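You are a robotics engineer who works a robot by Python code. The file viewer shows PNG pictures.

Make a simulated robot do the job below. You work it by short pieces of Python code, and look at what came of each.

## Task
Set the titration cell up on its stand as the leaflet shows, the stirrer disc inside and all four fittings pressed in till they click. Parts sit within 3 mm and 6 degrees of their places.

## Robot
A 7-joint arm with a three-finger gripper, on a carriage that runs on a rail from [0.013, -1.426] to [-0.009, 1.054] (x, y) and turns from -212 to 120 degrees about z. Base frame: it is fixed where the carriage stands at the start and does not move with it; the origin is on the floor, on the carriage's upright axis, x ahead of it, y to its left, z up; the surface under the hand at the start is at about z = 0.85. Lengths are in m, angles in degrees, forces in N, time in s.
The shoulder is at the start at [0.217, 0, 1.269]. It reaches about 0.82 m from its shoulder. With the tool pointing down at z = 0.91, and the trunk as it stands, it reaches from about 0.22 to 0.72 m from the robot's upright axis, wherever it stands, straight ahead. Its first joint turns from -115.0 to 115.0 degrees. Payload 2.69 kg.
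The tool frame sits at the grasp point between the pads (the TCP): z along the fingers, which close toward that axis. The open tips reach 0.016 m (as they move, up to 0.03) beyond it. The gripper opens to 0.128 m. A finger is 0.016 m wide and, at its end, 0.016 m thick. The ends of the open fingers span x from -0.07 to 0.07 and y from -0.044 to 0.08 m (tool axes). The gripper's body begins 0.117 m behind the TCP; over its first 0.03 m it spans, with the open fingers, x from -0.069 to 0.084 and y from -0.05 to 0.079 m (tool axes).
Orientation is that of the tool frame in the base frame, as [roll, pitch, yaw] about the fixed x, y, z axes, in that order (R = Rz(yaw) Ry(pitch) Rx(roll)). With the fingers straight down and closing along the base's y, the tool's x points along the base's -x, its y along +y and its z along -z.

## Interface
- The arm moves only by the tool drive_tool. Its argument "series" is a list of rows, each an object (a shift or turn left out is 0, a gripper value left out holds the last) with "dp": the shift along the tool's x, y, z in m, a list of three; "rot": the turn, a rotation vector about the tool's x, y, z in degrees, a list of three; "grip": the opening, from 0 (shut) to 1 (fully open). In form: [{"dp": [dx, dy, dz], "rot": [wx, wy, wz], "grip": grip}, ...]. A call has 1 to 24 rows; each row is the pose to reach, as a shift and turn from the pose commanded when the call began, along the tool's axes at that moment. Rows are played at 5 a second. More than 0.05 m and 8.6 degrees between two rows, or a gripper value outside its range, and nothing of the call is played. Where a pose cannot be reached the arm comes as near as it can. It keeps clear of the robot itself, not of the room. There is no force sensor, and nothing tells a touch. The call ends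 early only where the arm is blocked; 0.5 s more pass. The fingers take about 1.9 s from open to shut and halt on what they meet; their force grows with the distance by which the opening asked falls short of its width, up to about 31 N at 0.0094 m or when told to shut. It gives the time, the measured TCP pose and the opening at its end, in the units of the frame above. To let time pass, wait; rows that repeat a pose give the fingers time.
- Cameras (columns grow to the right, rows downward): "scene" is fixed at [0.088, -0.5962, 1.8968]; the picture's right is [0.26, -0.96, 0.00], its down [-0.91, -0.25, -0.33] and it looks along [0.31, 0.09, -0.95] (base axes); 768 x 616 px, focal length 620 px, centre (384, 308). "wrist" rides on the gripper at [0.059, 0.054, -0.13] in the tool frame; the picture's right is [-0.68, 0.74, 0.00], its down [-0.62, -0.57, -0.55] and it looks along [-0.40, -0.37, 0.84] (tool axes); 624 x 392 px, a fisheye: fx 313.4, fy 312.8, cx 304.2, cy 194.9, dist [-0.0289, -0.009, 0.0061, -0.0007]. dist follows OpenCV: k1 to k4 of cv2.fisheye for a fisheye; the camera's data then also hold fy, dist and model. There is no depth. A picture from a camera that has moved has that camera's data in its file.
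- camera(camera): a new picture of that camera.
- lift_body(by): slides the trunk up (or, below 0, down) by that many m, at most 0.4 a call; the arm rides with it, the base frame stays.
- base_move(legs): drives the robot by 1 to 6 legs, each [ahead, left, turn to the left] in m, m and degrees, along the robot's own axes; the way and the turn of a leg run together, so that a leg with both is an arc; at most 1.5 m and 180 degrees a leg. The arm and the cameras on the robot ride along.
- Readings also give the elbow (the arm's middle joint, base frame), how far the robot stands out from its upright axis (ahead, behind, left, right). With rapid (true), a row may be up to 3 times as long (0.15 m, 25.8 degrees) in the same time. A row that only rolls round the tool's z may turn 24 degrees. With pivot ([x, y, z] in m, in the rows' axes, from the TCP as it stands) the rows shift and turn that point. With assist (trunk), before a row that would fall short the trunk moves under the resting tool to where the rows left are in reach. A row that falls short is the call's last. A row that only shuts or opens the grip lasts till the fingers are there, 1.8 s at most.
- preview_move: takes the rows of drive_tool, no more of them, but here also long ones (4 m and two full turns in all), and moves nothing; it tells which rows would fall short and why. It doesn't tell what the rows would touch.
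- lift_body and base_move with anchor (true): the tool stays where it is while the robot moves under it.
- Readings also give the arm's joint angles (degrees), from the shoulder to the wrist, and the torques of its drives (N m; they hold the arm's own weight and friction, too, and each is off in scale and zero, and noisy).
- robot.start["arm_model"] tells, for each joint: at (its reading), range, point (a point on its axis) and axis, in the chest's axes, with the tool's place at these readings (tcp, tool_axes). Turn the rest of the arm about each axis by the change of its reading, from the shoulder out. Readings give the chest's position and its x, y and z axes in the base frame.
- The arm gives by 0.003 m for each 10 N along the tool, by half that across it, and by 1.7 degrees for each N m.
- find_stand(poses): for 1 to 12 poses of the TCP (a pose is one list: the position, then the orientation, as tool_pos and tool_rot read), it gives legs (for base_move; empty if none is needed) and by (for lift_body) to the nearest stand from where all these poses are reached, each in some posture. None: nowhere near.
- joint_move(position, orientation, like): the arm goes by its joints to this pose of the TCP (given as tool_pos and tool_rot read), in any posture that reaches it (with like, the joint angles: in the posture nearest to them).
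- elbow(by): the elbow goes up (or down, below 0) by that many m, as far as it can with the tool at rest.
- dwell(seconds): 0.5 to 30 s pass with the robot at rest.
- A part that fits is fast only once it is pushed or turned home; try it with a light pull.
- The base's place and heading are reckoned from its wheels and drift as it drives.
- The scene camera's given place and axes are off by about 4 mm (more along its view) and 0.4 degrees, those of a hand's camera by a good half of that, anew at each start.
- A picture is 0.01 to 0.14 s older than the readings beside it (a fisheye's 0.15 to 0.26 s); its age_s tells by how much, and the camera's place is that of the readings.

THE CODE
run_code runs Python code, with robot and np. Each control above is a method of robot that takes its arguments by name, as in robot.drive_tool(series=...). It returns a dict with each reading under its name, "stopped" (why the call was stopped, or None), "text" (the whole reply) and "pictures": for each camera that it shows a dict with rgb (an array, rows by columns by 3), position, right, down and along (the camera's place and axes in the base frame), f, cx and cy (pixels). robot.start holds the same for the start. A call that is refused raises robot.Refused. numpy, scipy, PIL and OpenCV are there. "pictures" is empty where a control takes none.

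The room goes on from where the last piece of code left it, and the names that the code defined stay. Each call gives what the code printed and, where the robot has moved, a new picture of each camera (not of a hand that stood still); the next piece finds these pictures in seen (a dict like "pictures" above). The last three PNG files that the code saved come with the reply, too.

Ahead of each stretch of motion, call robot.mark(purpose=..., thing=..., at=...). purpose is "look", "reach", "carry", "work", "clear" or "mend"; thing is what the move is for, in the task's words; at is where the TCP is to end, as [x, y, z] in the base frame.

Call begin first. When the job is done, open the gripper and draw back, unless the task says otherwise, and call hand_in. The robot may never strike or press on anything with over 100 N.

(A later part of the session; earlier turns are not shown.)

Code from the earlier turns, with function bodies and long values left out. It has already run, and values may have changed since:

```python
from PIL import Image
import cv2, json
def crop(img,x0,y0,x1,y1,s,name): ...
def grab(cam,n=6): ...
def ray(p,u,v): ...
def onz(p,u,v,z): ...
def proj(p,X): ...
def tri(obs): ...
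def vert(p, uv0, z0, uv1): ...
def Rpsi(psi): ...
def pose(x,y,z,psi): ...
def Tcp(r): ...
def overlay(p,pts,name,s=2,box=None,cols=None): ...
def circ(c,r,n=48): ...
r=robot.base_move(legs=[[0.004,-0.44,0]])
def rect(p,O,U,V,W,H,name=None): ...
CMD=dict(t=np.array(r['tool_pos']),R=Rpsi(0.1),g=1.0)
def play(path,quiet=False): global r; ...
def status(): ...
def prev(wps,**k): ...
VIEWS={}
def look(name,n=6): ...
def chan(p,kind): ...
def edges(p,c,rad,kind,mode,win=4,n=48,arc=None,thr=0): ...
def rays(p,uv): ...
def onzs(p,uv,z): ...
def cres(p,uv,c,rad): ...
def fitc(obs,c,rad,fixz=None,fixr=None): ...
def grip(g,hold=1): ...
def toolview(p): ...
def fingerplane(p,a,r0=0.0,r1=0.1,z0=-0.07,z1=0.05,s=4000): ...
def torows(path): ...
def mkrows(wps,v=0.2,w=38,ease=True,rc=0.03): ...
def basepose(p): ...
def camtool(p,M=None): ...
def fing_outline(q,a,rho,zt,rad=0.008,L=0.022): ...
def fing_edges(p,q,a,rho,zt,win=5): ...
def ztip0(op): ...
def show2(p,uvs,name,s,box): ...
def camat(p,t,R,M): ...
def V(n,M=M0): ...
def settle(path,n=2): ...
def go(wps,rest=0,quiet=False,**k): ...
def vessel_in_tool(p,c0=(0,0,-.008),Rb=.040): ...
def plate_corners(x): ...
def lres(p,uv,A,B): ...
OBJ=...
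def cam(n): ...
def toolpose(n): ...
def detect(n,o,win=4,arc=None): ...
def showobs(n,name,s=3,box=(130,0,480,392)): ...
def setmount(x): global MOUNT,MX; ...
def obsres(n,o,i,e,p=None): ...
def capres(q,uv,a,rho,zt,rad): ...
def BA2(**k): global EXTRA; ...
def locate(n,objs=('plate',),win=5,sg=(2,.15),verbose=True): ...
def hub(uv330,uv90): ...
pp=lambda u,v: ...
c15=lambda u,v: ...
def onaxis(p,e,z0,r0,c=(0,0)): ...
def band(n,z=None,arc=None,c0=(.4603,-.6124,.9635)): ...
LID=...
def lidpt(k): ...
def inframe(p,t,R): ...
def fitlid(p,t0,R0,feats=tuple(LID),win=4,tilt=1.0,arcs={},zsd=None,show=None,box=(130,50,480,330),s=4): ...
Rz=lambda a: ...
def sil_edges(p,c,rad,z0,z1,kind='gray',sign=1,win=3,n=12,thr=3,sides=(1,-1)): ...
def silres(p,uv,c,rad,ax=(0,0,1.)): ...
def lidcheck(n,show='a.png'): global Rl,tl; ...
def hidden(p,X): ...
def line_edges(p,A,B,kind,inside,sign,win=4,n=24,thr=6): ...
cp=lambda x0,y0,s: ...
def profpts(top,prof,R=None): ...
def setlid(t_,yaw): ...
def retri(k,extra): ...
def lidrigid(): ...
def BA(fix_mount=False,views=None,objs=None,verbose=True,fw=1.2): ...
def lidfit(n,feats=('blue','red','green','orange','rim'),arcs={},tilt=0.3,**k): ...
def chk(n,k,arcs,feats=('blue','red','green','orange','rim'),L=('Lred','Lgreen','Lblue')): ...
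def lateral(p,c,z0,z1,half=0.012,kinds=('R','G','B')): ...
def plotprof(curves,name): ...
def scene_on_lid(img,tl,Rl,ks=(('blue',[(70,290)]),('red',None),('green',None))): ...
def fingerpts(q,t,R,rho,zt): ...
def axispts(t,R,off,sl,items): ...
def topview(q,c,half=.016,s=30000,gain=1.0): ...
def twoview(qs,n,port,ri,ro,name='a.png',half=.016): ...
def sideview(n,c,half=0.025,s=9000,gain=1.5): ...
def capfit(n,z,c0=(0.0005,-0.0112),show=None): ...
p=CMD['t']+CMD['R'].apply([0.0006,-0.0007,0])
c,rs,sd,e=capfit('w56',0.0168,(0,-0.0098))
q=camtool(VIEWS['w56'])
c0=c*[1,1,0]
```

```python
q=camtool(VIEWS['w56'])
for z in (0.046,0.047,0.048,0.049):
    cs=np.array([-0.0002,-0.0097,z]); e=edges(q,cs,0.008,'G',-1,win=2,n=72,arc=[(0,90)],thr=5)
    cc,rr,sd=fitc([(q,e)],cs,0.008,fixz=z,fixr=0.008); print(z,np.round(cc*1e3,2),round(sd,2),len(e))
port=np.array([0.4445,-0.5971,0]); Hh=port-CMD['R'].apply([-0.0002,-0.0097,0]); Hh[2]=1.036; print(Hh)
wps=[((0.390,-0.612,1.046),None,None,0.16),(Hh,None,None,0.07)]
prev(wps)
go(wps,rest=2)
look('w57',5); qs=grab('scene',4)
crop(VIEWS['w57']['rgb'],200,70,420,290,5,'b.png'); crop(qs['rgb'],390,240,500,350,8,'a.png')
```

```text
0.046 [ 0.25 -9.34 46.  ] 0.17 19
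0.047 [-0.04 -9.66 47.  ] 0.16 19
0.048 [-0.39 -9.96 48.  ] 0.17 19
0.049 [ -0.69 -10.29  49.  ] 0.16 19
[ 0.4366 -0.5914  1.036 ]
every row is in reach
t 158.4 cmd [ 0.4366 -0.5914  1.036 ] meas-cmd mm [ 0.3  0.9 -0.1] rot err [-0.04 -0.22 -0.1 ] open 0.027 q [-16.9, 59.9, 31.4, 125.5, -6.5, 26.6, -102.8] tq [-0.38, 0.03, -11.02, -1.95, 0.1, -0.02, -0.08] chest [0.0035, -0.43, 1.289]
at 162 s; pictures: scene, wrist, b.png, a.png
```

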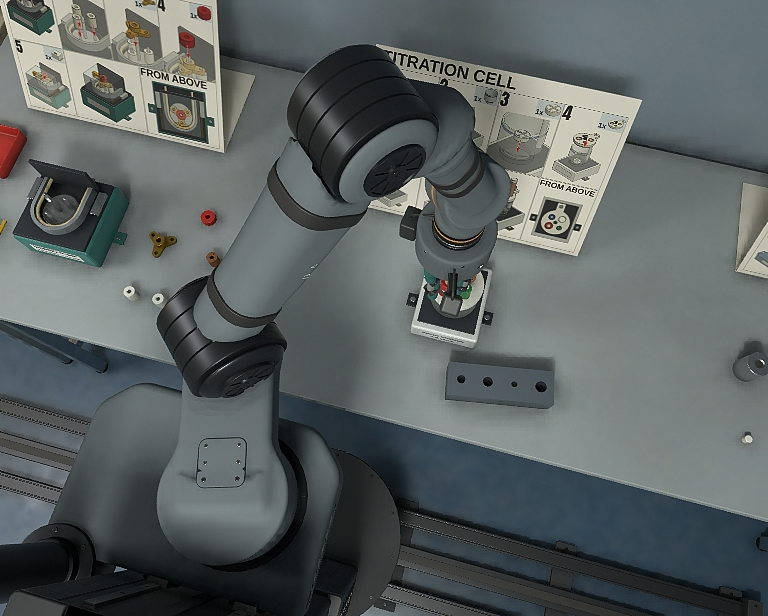

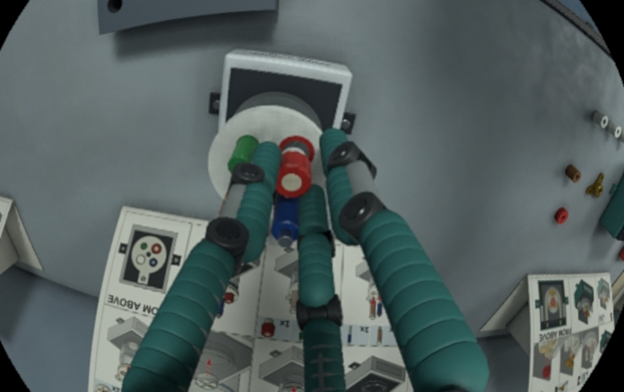

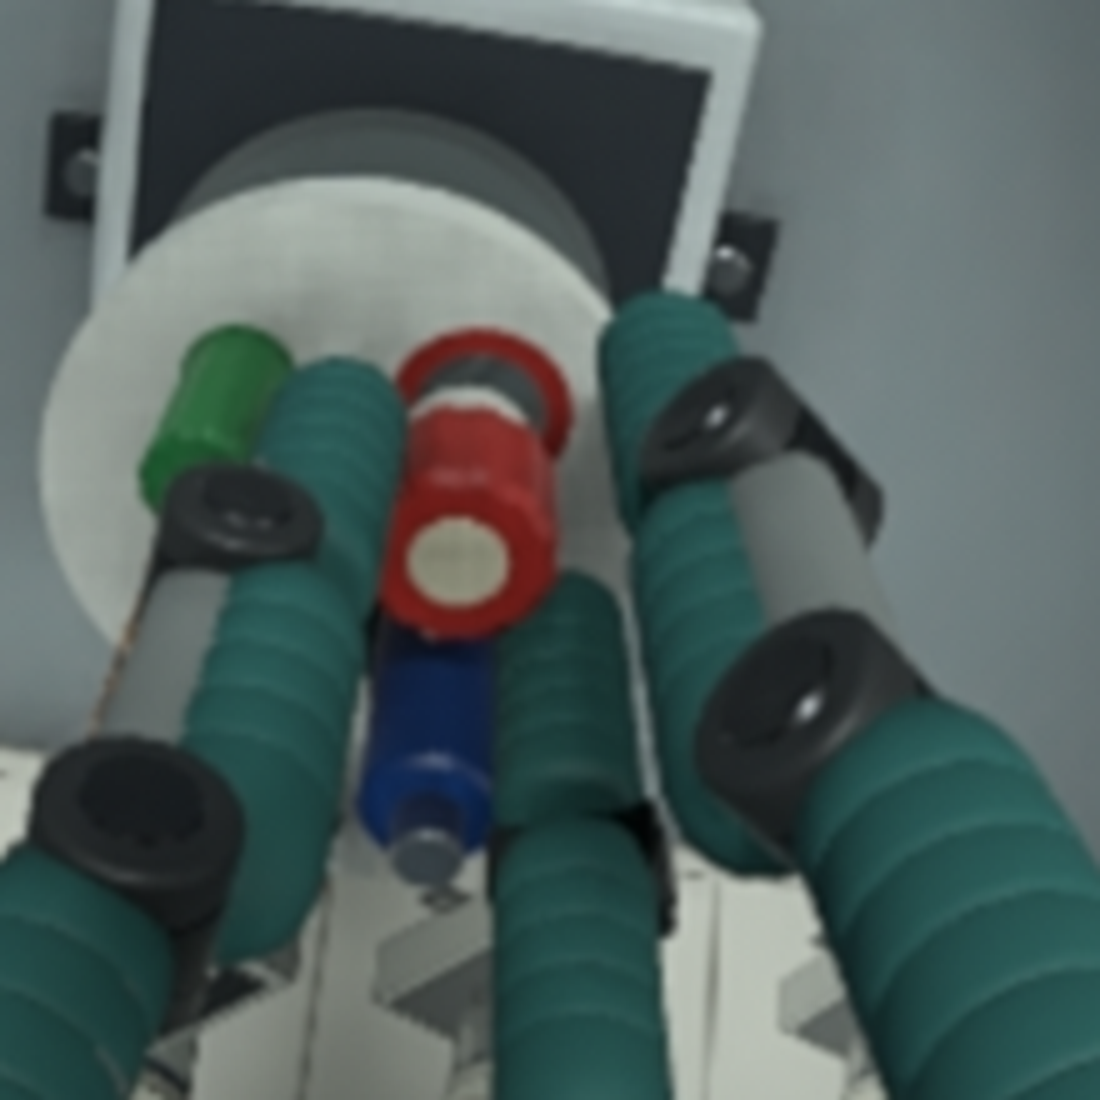

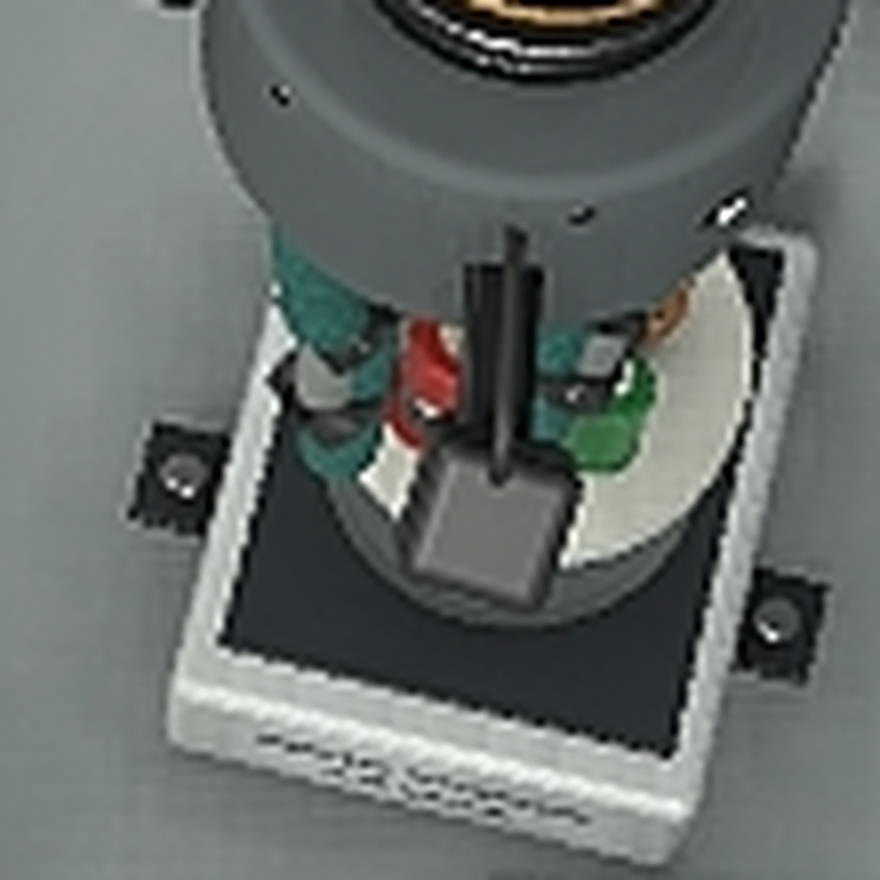

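```python
print(LID)
n='w57'
c,rs,sd,e=capfit(n,0.0168,(0,-0.0098)); print('cap',np.round(c*1e3,2))
t,R=locate(n,('plate',))
q=cam(n); qt=camtool(VIEWS[n])
# rim and ring, in the tool frame
Lc=R.inv().apply(np.array([0.4602,-0.6128,0.9812])-t); Pc=R.inv().apply(np.array([0.4441,-0.5972,0.9812])-t); print(Lc,Pc)
er=edges(q,[0.4602,-0.6128,0.9812],LID['rim'][2],'gray',-1,win=4,n=90,arc=[(145,285)],thr=3)
print('rim',fitc([(q,er)],[0.4602,-0.6128,0.9812],LID['rim'][2],fixr=LID['rim'][2]),len(er))
eo=edges(q,[0.4441,-0.5965,0.9812],LID['red'][2],'red',-1,win=3,n=72,arc=[(95,250)],thr=4)
for z in (0.980,0.981,0.982):
    cc,rr,sd=fitc([(q,eo)],[0.4441,-0.5965,z],LID['red'][2],fixz=z,fixr=LID['red'][2]); print(z,cc,round(sd,2),len(eo),'in tool',np.round(R.inv().apply(cc-t)*1e3,2))
tl,Rl=lidfit(n,feats=('red','rim'),arcs={'rim':[(145,285)],'red':[(95,250)]}); port=tl+Rl.apply(lidpt('red')); pt=R.inv().apply(port-t); print(port,np.round(pt*1e3,2))
c0=c*[1,1,0]
overlay(qt,[circ(pt,LID['red'][2],48),circ(pt,0.0085,48),circ(c0+[0,0,0.0472],0.008,48),circ(c0+[0,0,pt[2]],0.008,48)],'a.png',14,(262,122,332,192),[(255,255,0),(255,255,0),(0,255,255),(0,255,0)])
```

```text
{'blue': (0.0225, 45, 0.0097), 'red': (0.0225, 135, 0.0121), 'green': (0.0225, -135, 0.0077), 'orange': (0.0225, -45, 0.011), 'hole': (0.0562, 0, 0.0055), 'rim': (0, 0, 0.043)}
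cap [-0.11 -9.77 16.8 ]
w57 tool [ 0.4368 -0.5917  1.0364] -cmd mm [ 0.1 -0.2  0.4] rot-cmd [-0.04 -0.15 -0.07] corr [-0.05 -0.33  0.61 -0.   -0.01 -0.01] rms 0.28
[ 0.0028 -0.0313  0.0553] [ 0.0001 -0.009   0.0552]
rim (array([ 0.4512, -0.6076,  0.9978]), 0.043, np.float64(0.5083741383118073)) 24
0.98 [ 0.4448 -0.596   0.98  ] 0.09 32 in tool [-1.32 -8.86 56.4 ]
0.981 [ 0.4444 -0.596   0.981 ] 0.08 32 in tool [-1.04 -8.59 55.4 ]
0.982 [ 0.444  -0.5961  0.982 ] 0.07 32 in tool [-0.76 -8.33 54.4 ]
lid fit [-0.27  1.22  1.11  0.   -0.    0.39] {'red': (12, np.float64(0.08)), 'rim': (11, np.float64(0.14))}
lid [ 0.4601 -0.6119  0.9818] [ 0.0032 -0.003   0.4557]
[ 0.4441 -0.5961  0.9818] [-0.82 -8.38 54.58]
at 162 s; pictures: a.png
```

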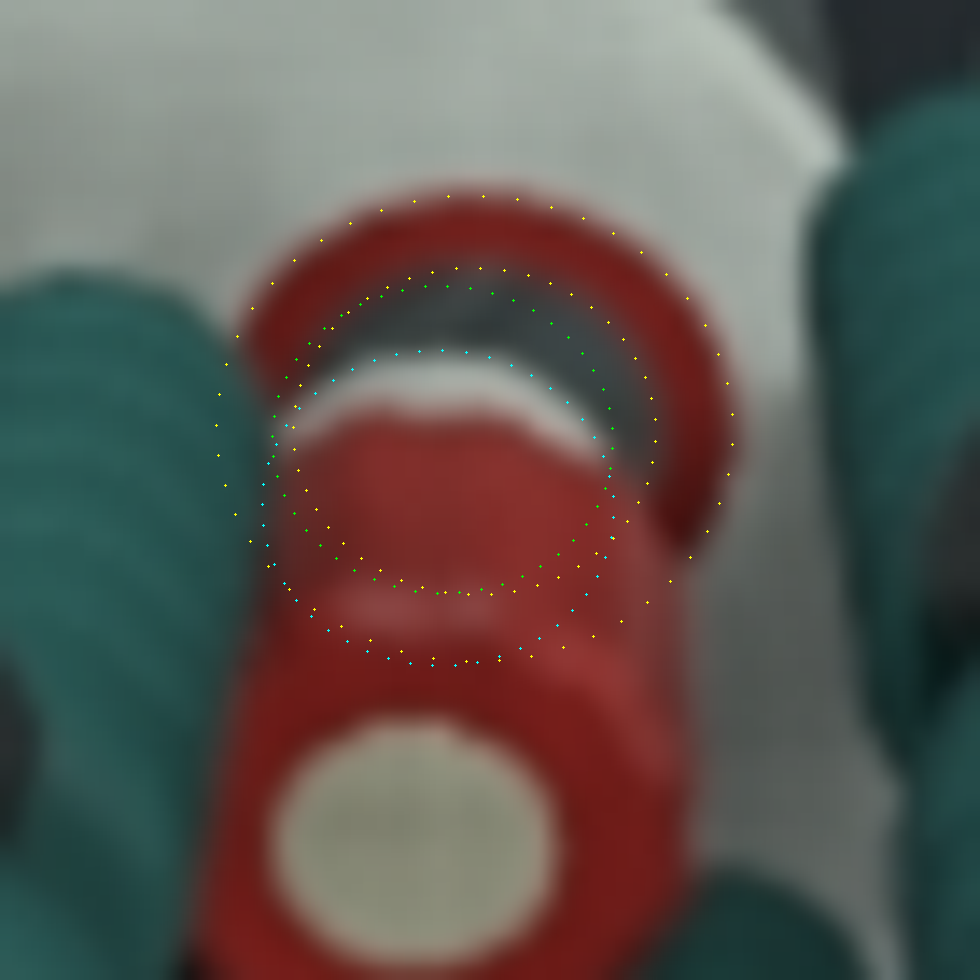

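```python
d=CMD['R'].apply([-0.0008,0.0012,0]); p=CMD['t']+d; print(d)
p[2]=1.0300
go([(p,None,None,0.02)],rest=2)
def redchk(n):
    c,rs,sd,e=capfit(n,0.0168,(0,-0.0098)); print('cap',np.round(c*1e3,2))
    t,R=locate(n,('plate',)); q=cam(n); qt=camtool(VIEWS[n])
    eo=edges(q,[0.4441,-0.596,0.9815],LID['red'][2],'red',-1,win=3,n=72,arc=[(105,240)],thr=4)
    cc,rr,sd=fitc([(q,eo)],[0.4441,-0.596,0.9815],LID['red'][2],fixz=0.9815,fixr=LID['red'][2]); pt=R.inv().apply(cc-t); print(cc,round(sd,2),len(eo),'in tool',np.round(pt*1e3,2))
    c0=c*[1,1,0]
    overlay(qt,[circ(pt,LID['red'][2],48),circ(pt,0.0085,48),circ(c0+[0,0,pt[2]],0.008,48)],'a.png',14,(262,122,332,192),[(255,255,0),(255,255,0),(0,255,0)])
    return t,R,pt
look('w58',5); t,R,pt=redchk('w58')
```

```text
[-0.0005  0.0014  0.    ]
t 165.4 cmd [ 0.4362 -0.5901  1.03  ] meas-cmd mm [ 0.7 -0.3 -0.9] rot err [-0.04 -0.22 -0.1 ] open 0.027 q [-17.1, 60.1, 32.4, 125.7, -6.2, 25.2, -102.3] tq [-0.28, -0.3, -11.2, -2.18, -0.05, 0.12, -0.06] chest [0.0035, -0.4301, 1.289]
cap [-0.09 -9.75 16.8 ]
w58 tool [ 0.4367 -0.5906  1.0308] -cmd mm [ 0.5 -0.5  0.8] rot-cmd [-0.03 -0.17 -0.1 ] corr [-0.25 -0.08  1.42 -0.01 -0.   -0.03] rms 0.31
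[ 0.4442 -0.5961  0.9815] 0.05 28 in tool [-0.1  -9.24 49.3 ]
at 168 s; pictures: scene, wrist, a.png
```

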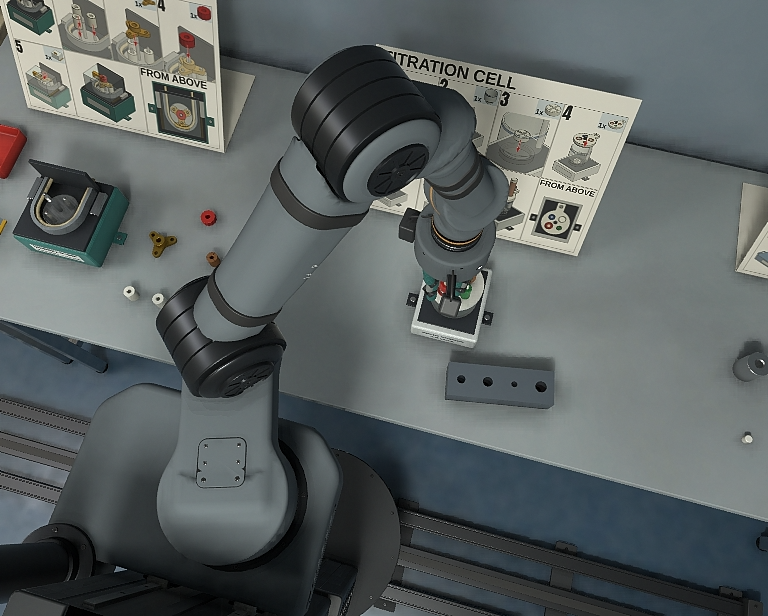

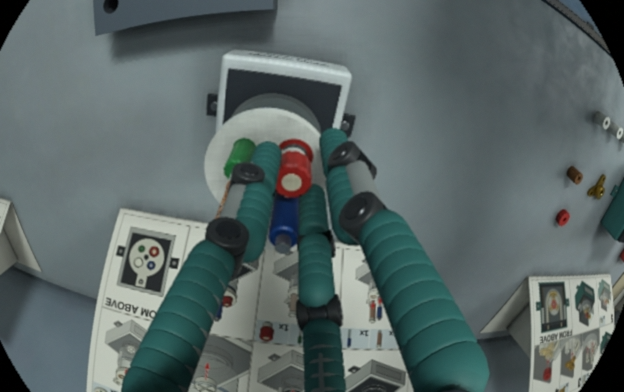

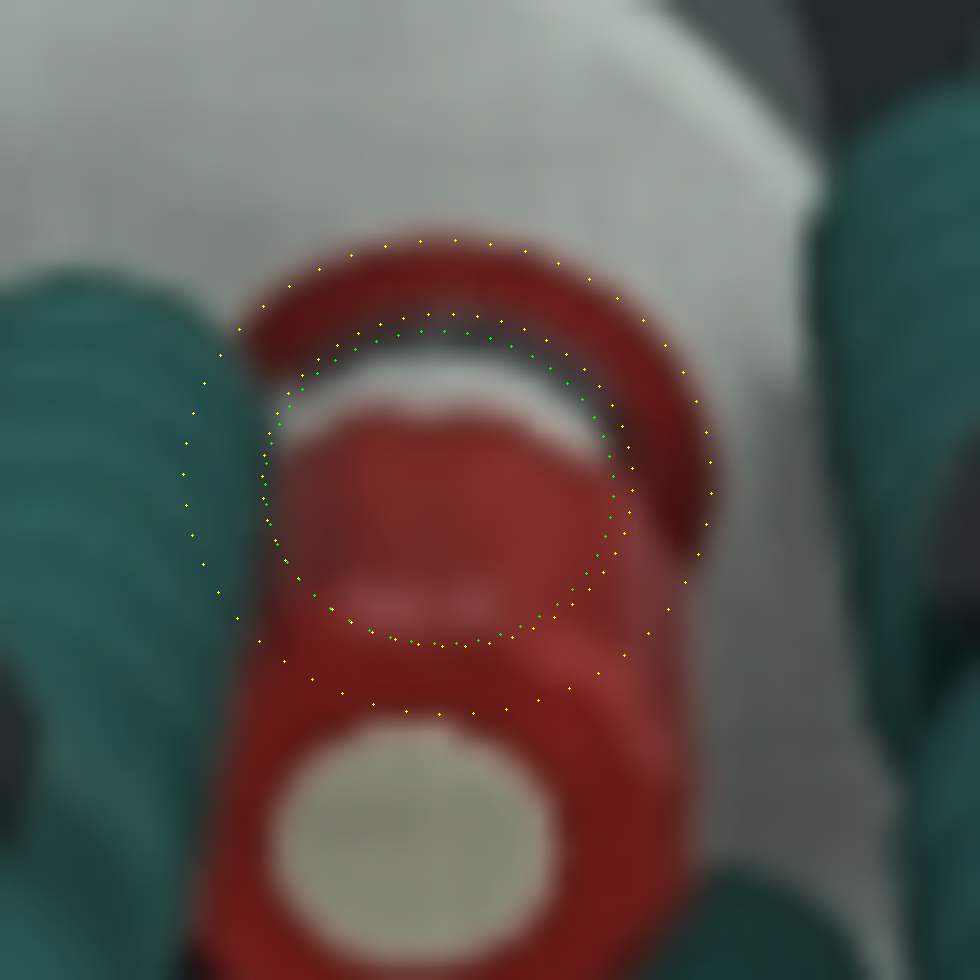

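```python
p=CMD['t']+CMD['R'].apply([0,0.00045,0]); p1=p.copy(); p1[2]=1.0292; p[2]=1.0245
go([(p1,None,None,0.005),(p,None,None,0.015)],rest=2,rc=0)
look('w59',5); t,R,pt=redchk('w59')
```

```text
t 171.0 cmd [ 0.4358 -0.5898  1.0245] meas-cmd mm [ 0.2 -0.2  0. ] rot err [-0.04 -0.22 -0.1 ] open 0.027 q [-17.3, 60.3, 33.4, 125.8, -5.8, 23.9, -102.0] tq [-0.17, 0.0, -11.94, -2.15, -0.04, 0.04, 0.04] chest [0.0036, -0.43, 1.289]
cap [-0.1  -9.75 16.8 ]
w59 tool [ 0.4366 -0.5898  1.025 ] -cmd mm [ 0.8 -0.   0.5] rot-cmd [-0.07 -0.11 -0.05] corr [0.52 0.78 0.81 0.01 0.   0.03] rms 0.28
[ 0.4443 -0.5959  0.9815] 0.53 28 in tool [ 0.24 -9.66 43.5 ]
at 173 s; pictures: scene, wrist, a.png
```

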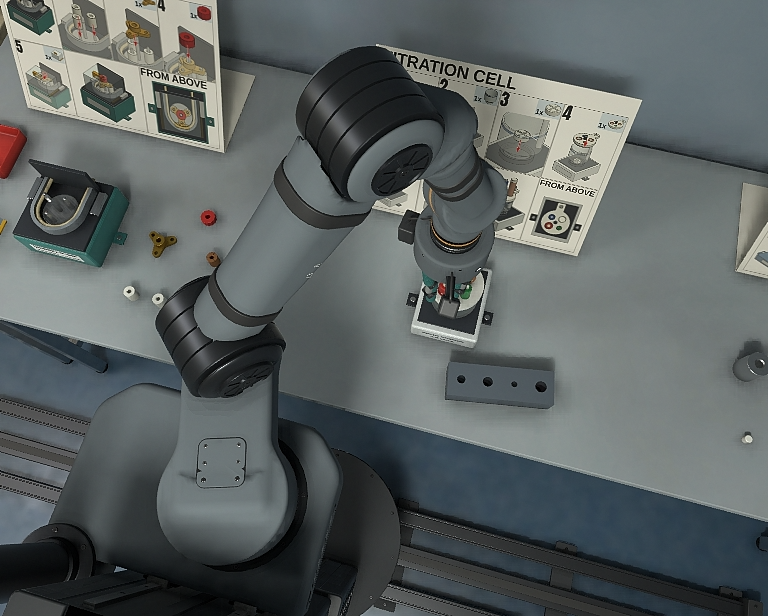

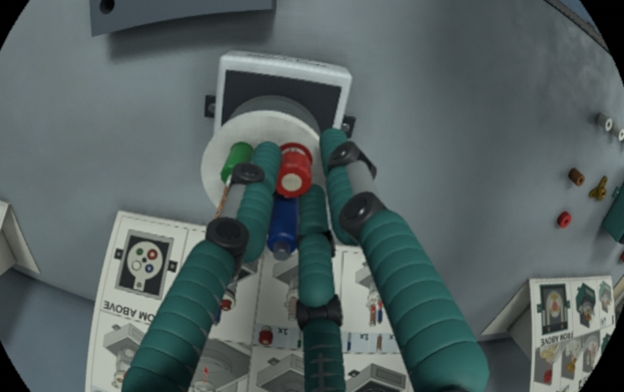

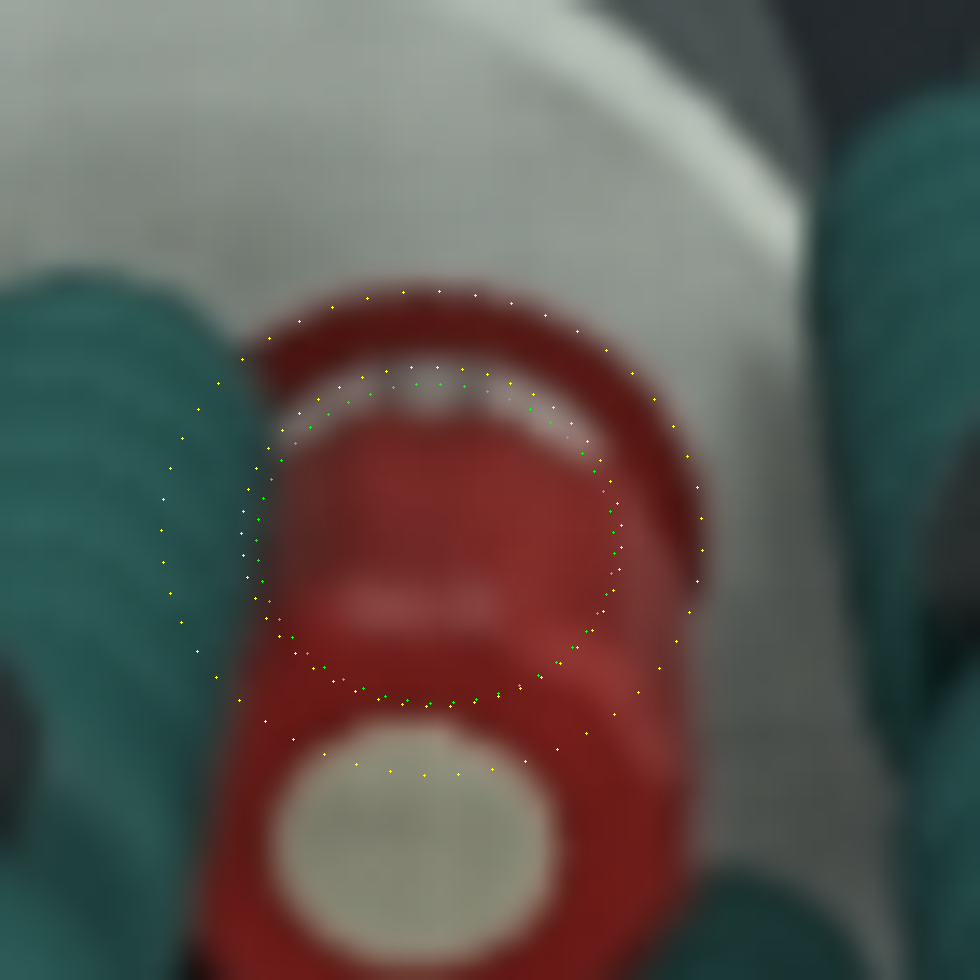

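```python
p=CMD['t'].copy(); p[2]=1.009
robot.mark(purpose='work',thing='red septum cap',at=p.tolist())
go([(p,None,None,0.015)],rest=2)
look('w60',5); t,R,pt=redchk('w60')
tl,Rl=lidfit('w60',feats=('rim',),arcs={'rim':[(150,285)]}); print('lid centre in tool',R.inv().apply(tl-t))
crop(VIEWS['w60']['rgb'],180,80,400,300,5,'b.png')
```

```text
t 175.7 cmd [ 0.4358 -0.5898  1.009 ] meas-cmd mm [-0.7 -0.1  6.2] rot err [-0.28 -0.54 -0.1 ] open 0.027 q [-17.5, 60.7, 35.0, 126.0, -5.0, 21.4, -101.7] tq [-0.05, 0.43, -6.12, -0.5, -0.11, -0.31, -0.04] chest [0.0018, -0.4307, 1.2885]
cap [-0.12 -9.75 16.8 ]
w60 tool [ 0.4359 -0.5902  1.0165] -cmd mm [ 0.1 -0.5  7.5] rot-cmd [-0.2  -0.39 -0.08] corr [ 0.22 -0.26  3.17 -0.01  0.    0.  ] rms 0.33
[ 0.444  -0.596   0.9815] 0.67 26 in tool [-0.24 -9.74 35.08]
lid fit [-17.    10.09  30.34   0.     0.01   4.26] {'rim': (18, np.float64(0.3))}
lid [ 0.4434 -0.603   1.011 ] [0.0007 0.0123 4.3329]
lid centre in tool [ 0.0056 -0.0137  0.0056]
at 178 s; pictures: scene, wrist, a.png, b.png
```

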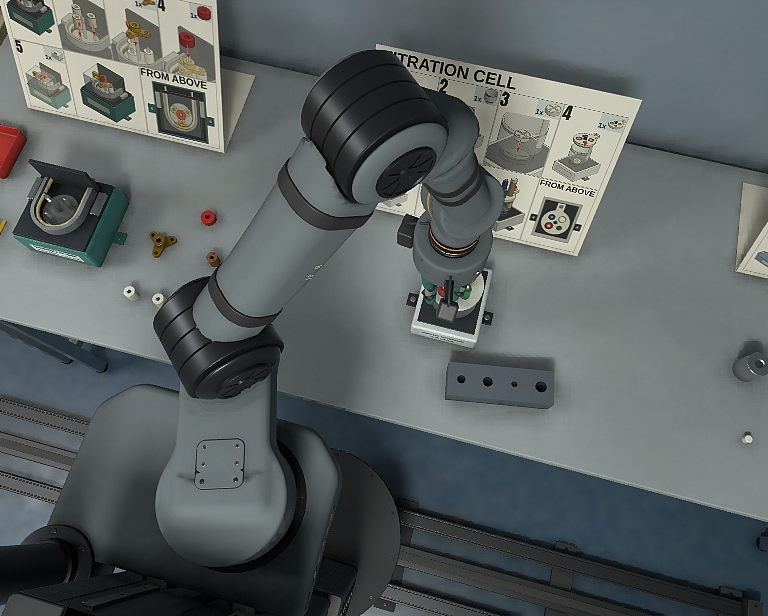

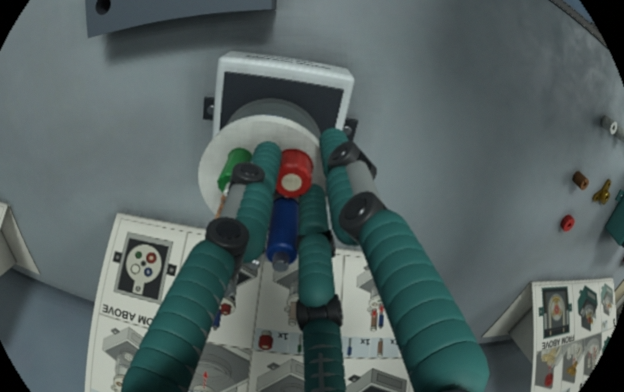

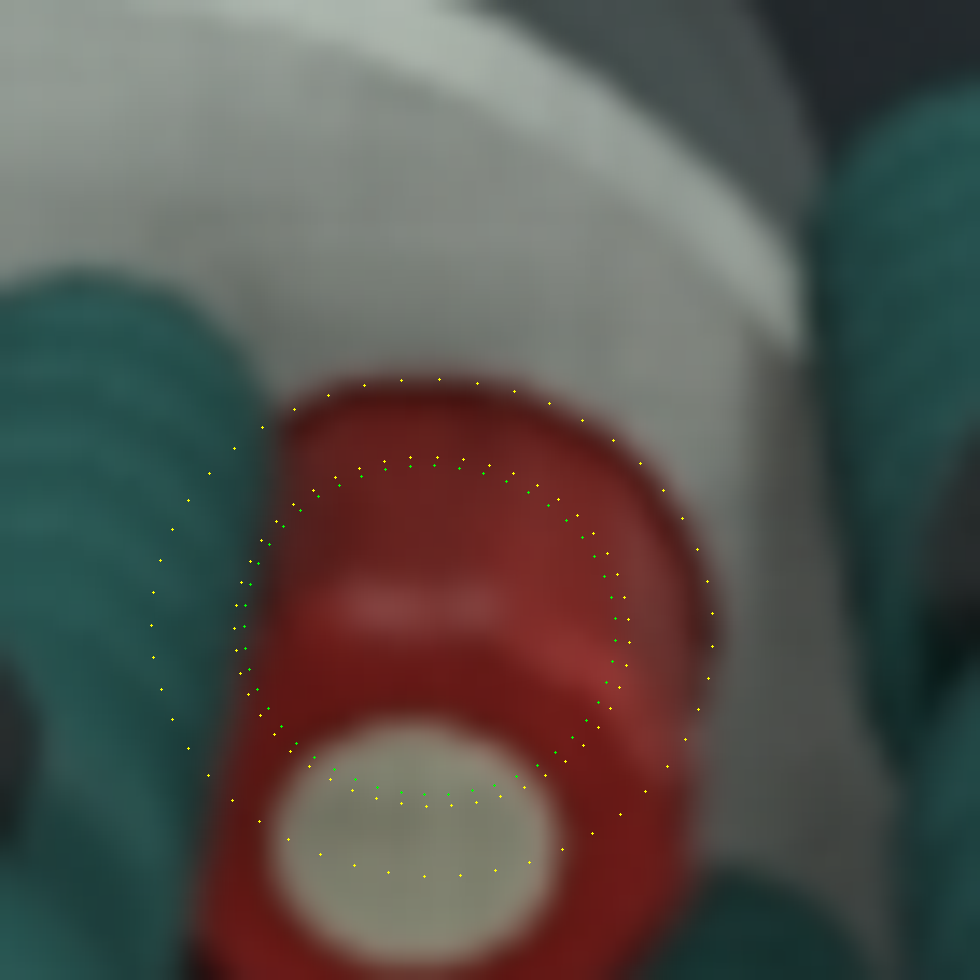

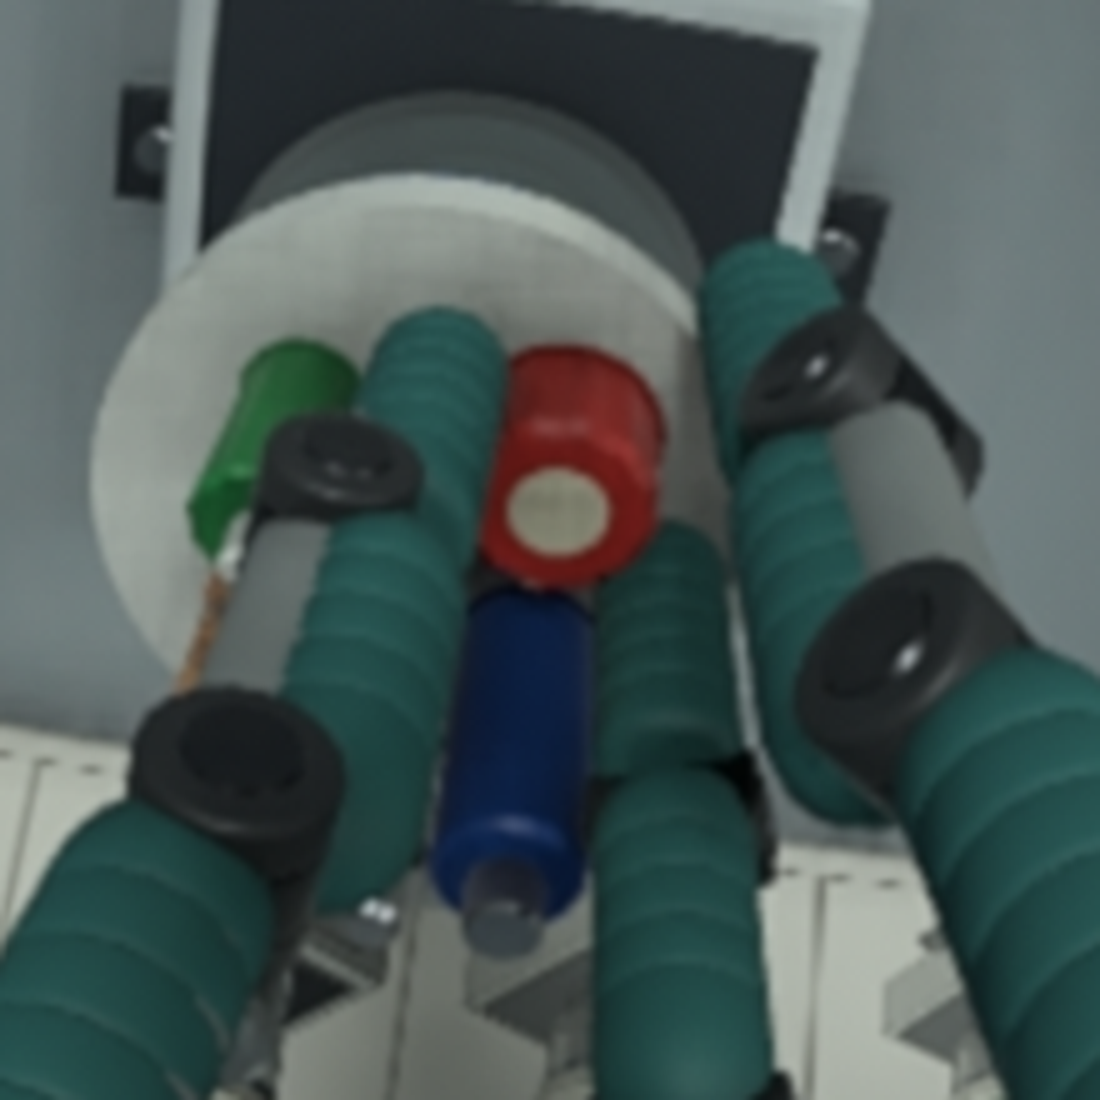

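```python
p=CMD['t'].copy(); p[2]=1.0192; p[1]-=0.0002
robot.mark(purpose='work',thing='red septum cap',at=p.tolist())
go([(p,None,None,0.02)],rest=2)
look('w61',5); t,R,pt=redchk('w61')
a=[VIEWS[k]['rgb'][70:230,185:365] for k in ('w59','w60','w61')]
im=np.hstack([np.asarray(x,dtype=np.uint8) for x in a]); Image.fromarray(im).resize((int(im.shape[1]*3.5),int(im.shape[0]*3.5)),Image.BICUBIC).save('b.png')
d=np.abs(VIEWS['w60']['rgb'].astype(float)-VIEWS['w61']['rgb'].astype(float))[70:290,170:390]; Image.fromarray(np.clip(d*4,0,255).astype(np.uint8)).resize((880,880)).save('c.png')
```

```text
t 179.8 cmd [ 0.4358 -0.59    1.0192] meas-cmd mm [ 1.1  0.6 -1.4] rot err [-0.06 -0.08  0.1 ] open 0.027 q [-17.3, 60.0, 34.5, 125.7, -5.6, 23.0, -101.5] tq [-0.35, -0.2, -12.19, -2.54, 0.09, -0.05, -0.12] chest [0.0032, -0.4313, 1.2892]
cap [-0.12 -9.76 16.8 ]
w61 tool [ 0.4369 -0.5893  1.0193] -cmd mm [1.1 0.6 0.1] rot-cmd [-0.   -0.04  0.01] corr [ 0.82  0.13  0.8   0.   -0.   -0.  ] rms 0.26
[ 0.4459 -0.595   0.9815] 0.21 18 in tool [ -0.85 -10.55  37.76]
at 182 s; pictures: scene, wrist, a.png, b.png, c.png
```

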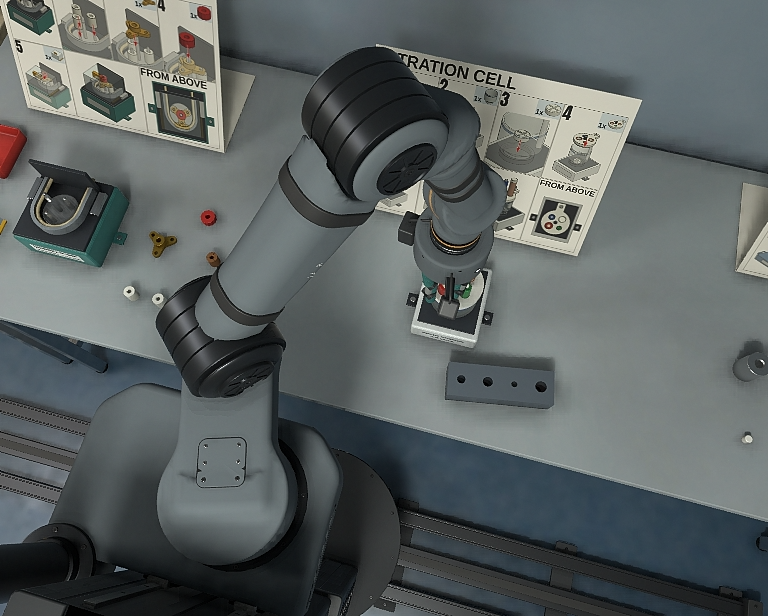

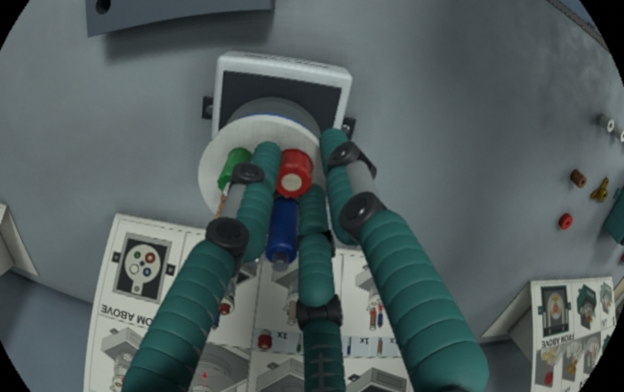

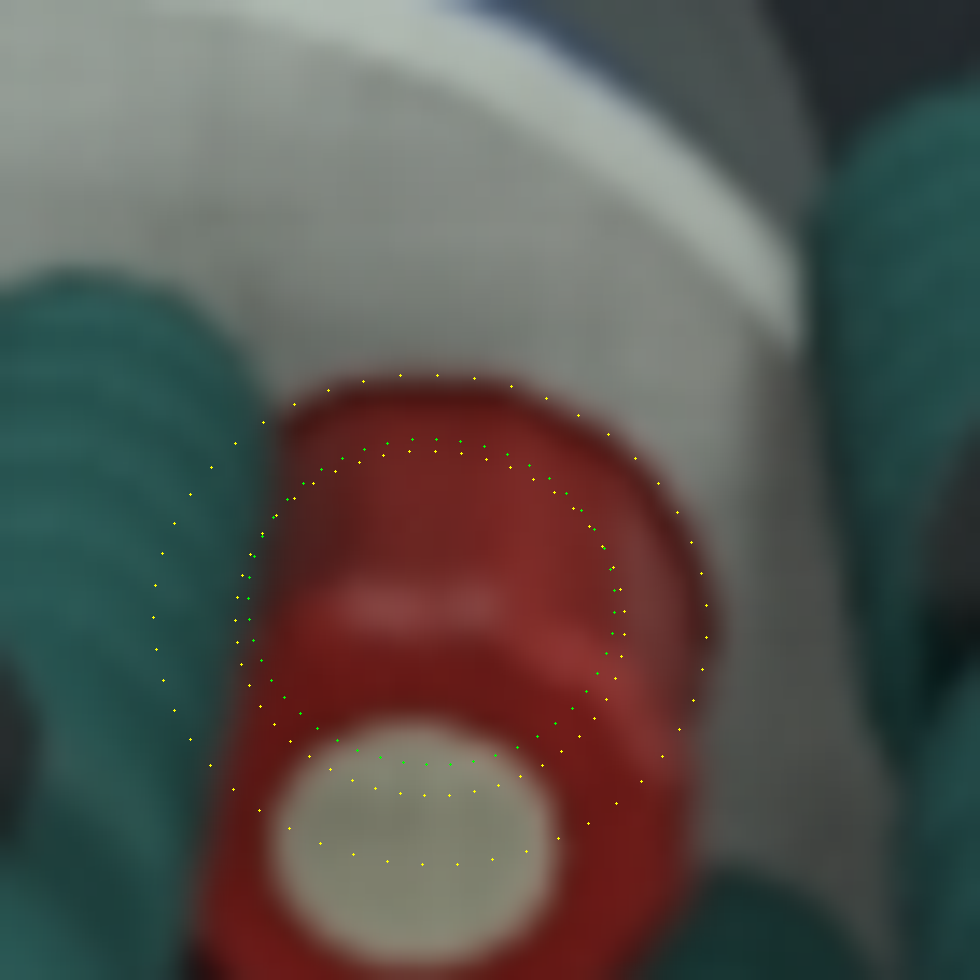

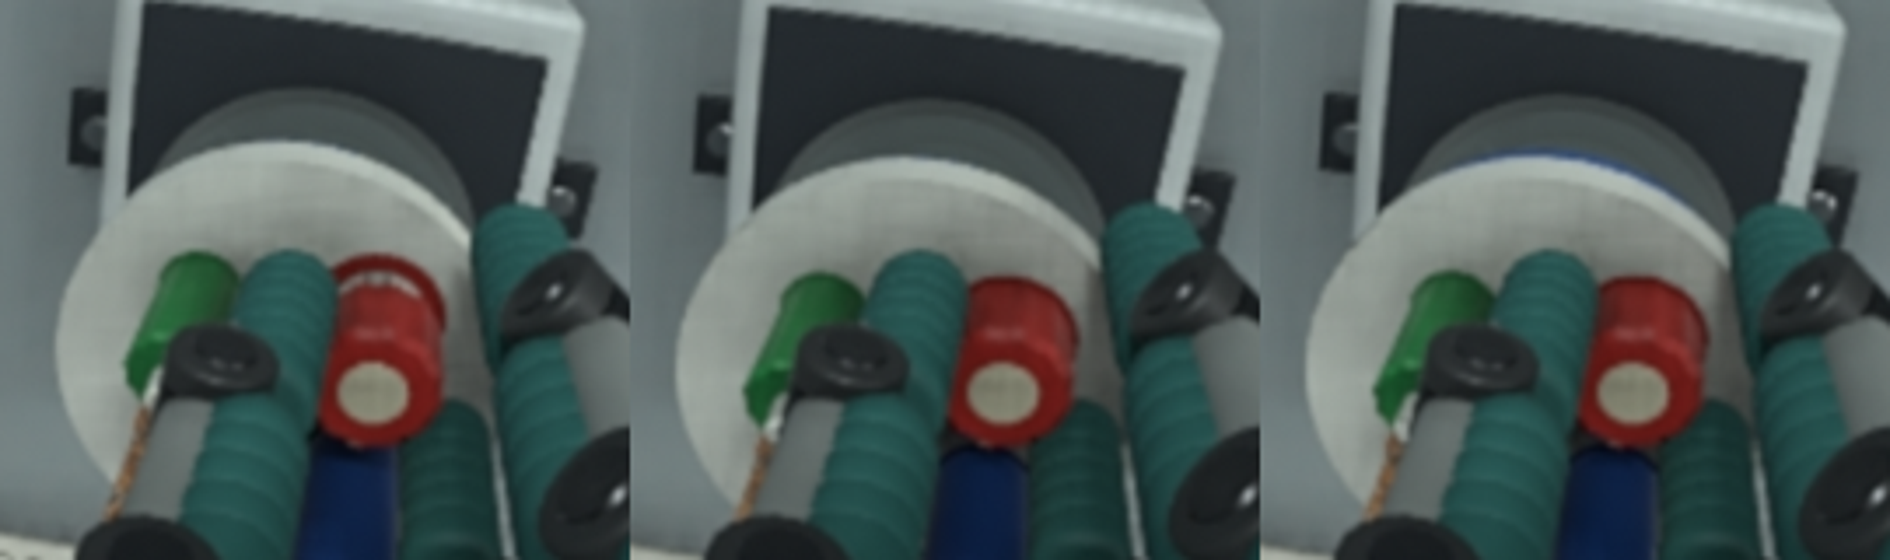

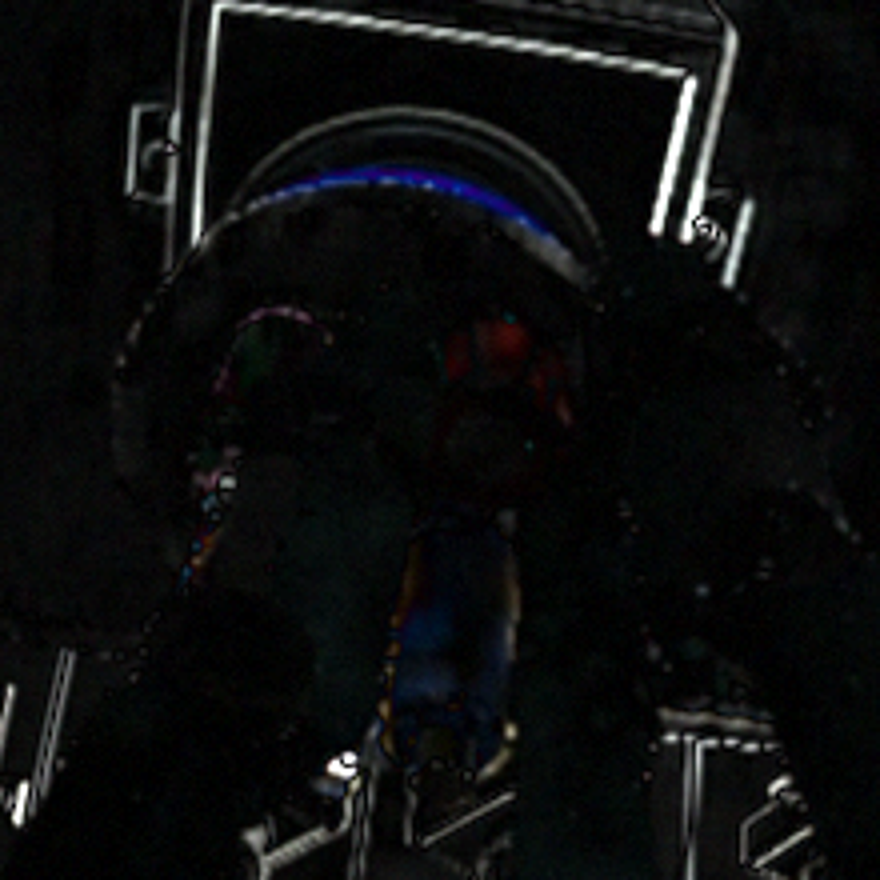

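```python
p=CMD['t'].copy(); p[2]=1.0148
go([(p,None,None,0.015)],rest=1)
end=np.array([0.34,-0.455,1.08])
robot.mark(purpose='clear',thing='red septum cap',at=end.tolist())
grip(0.26)
if r['opening']>0.031:
    up=np.array([p[0],p[1],1.055]); mid=up+0.25*(end-up)
    wps=[(up,None,None,0.1),(mid,None,None,0.14),(end,None,1.0,0.12)]
    prev(wps); go(wps,rest=3,rc=0.02)
    look('w62',8); qs=grab('scene',10)
    crop(qs['rgb'],395,225,515,355,8,'a.png')
```

```text
t 184.9 cmd [ 0.4358 -0.59    1.0148] meas-cmd mm [0.3 0.2 1.4] rot err [-0.22 -0.46  0.1 ] open 0.027 q [-17.4, 60.5, 34.9, 126.1, -5.1, 21.6, -101.7] tq [-0.27, 0.43, -9.76, -1.77, -0.05, -0.28, 0.09] chest [0.0032, -0.4305, 1.29]
t 185.8 cmd [ 0.4358 -0.59    1.0148] meas-cmd mm [-0.7  1.2  0.3] rot err [-0.12 -0.16 -0.  ] open 0.033 q [-17.4, 60.4, 35.1, 125.9, -5.3, 21.7, -101.4] tq [-1.25, 0.34, -11.61, -2.05, 0.02, 0.05, -0.02] chest [0.0032, -0.4304, 1.2898]
every row is in reach
t 188.7 cmd [ 0.34  -0.455  1.08 ] meas-cmd mm [ 2.1 -1.5 -0.1] rot err [-0. -0. -0.] open 0.1275 q [-49.0, 88.6, 13.6, 143.0, -6.8, 27.0, -99.3] tq [0.13, -0.53, -7.41, -2.59, 0.02, 0.12, -0.06] chest [0.0037, -0.4307, 1.2897]
at 189 s; pictures: scene, wrist, a.png
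```

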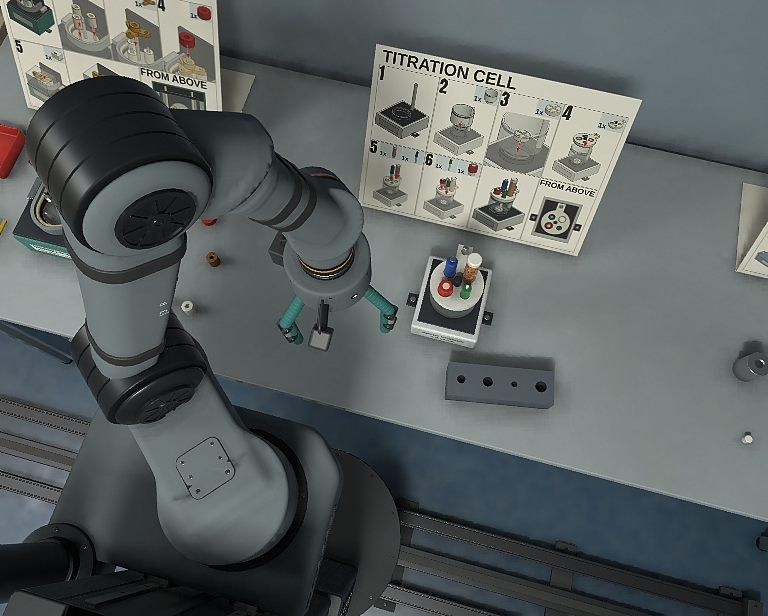

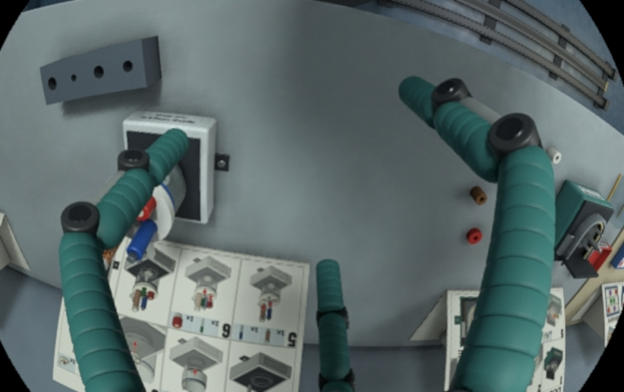

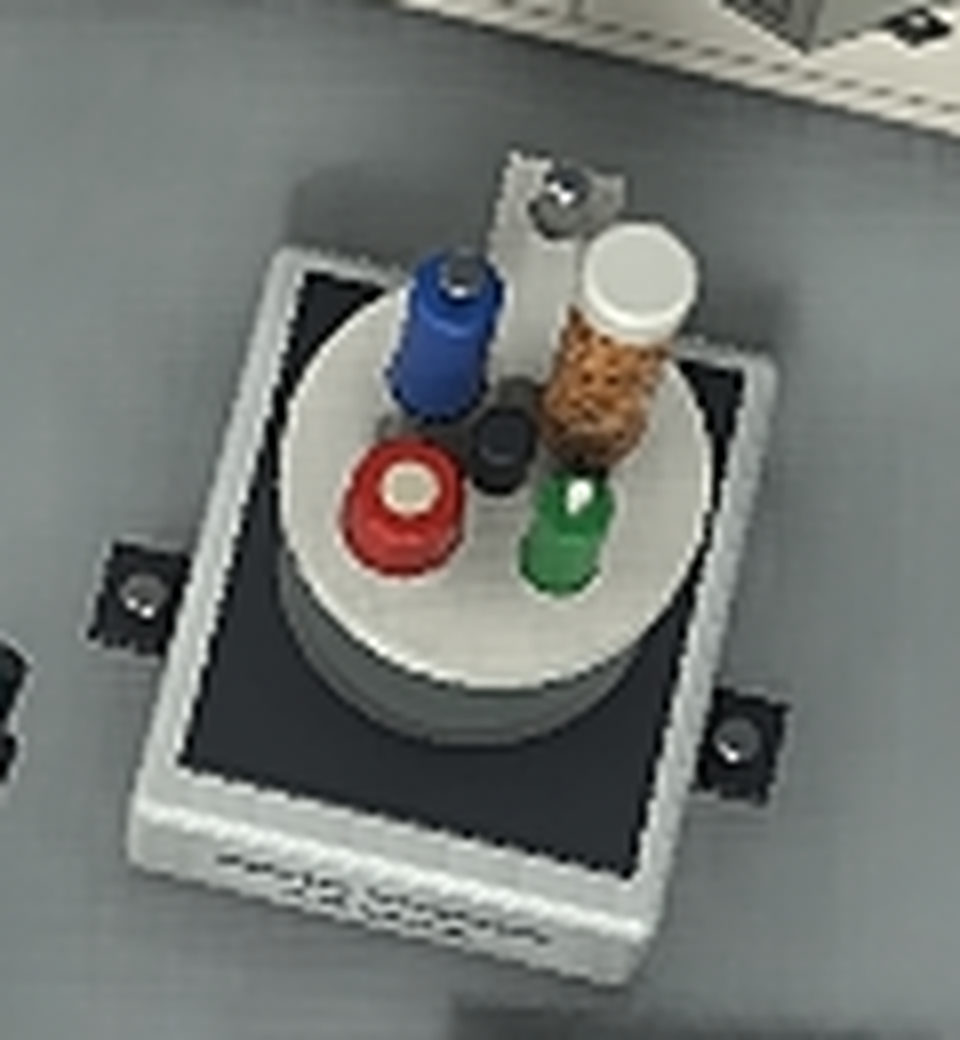

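```python
a=Image.fromarray(qs['rgb'][170:250,465:595]).resize((1040,640),Image.BICUBIC); a.save('a.png')
LCf=np.array([0.4603,-0.6125,0.9812]); tiles=[]
print(OBJ['disc'],OBJ['ringi'],OBJ['ringo'])
for n in ('w45','w53','w56','w62'):
    try: locate(n,('plate',),verbose=True)
    except Exception as ex: print(n,ex)
    im,pp_=sideview(n,np.array([0.4603,-0.6125,0.96]),half=0.09,s=3500,gain=1.3)
    for X,col in ((circ(LCf,0.043,48),(255,255,0)),(circ([0.4604,-0.6130,0.903],0.014,24),(0,255,255))):
        for u,v in pp_(X): cv2.circle(im,(int(u),int(v)),1,col,-1)
    cv2.putText(im,n,(5,20),0,0.6,(255,255,255),1); tiles.append(im)
Image.fromarray(np.vstack([np.hstack(tiles[:2]),np.hstack(tiles[2:])])).save('b.png')
q=cam('sc'); q['rgb']=qs['rgb']
P=[circ(LCf,0.043,48)]+[circ(LCf+lidpt(k)+[0,0,h],rr,24) for k,h,rr in (('red',0.018,0.0056),('blue',0.053,0.0042),('orange',0.0725,0.0106),('green',0.029,0.007))]
overlay(q,P,'c.png',10,(415,235,505,325))
```

```text
[ 0.5111 -0.4863  0.8607  0.0138] [ 0.4604 -0.6123  0.903   0.0255] [ 0.4604 -0.6123  0.903   0.0311]
w45 tool [ 0.3443 -0.7445  0.9555] -cmd mm [ 0.1 -1.1 -2. ] rot-cmd [ 0.   -0.02  0.22] corr [-0.26 -0.62 -1.15 -0.09  0.    0.13] rms 0.23
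w53 tool [ 0.3448 -0.7803  0.9293] -cmd mm [ 0.6  1.1 -1.7] rot-cmd [-0.08 -0.2  -0.02] corr [ 0.61  1.41 -1.31 -0.04 -0.05  0.04] rms 0.27
w56 tool [ 0.345  -0.7821  0.9571] -cmd mm [ 0.5  0.2 -0.9] rot-cmd [-0.02 -0.14 -0.06] corr [ 0.49 -0.19  0.13 -0.   -0.01  0.  ] rms 0.18
w62 tool [ 0.3408 -0.4549  1.0816] -cmd mm [0.8 0.1 1.6] rot-cmd [ 0.06 -0.15 -0.11] corr [-0.11  1.45  1.77  0.05 -0.14 -0.1 ] rms 0.35
at 189 s; pictures: a.png, b.png, c.png
```

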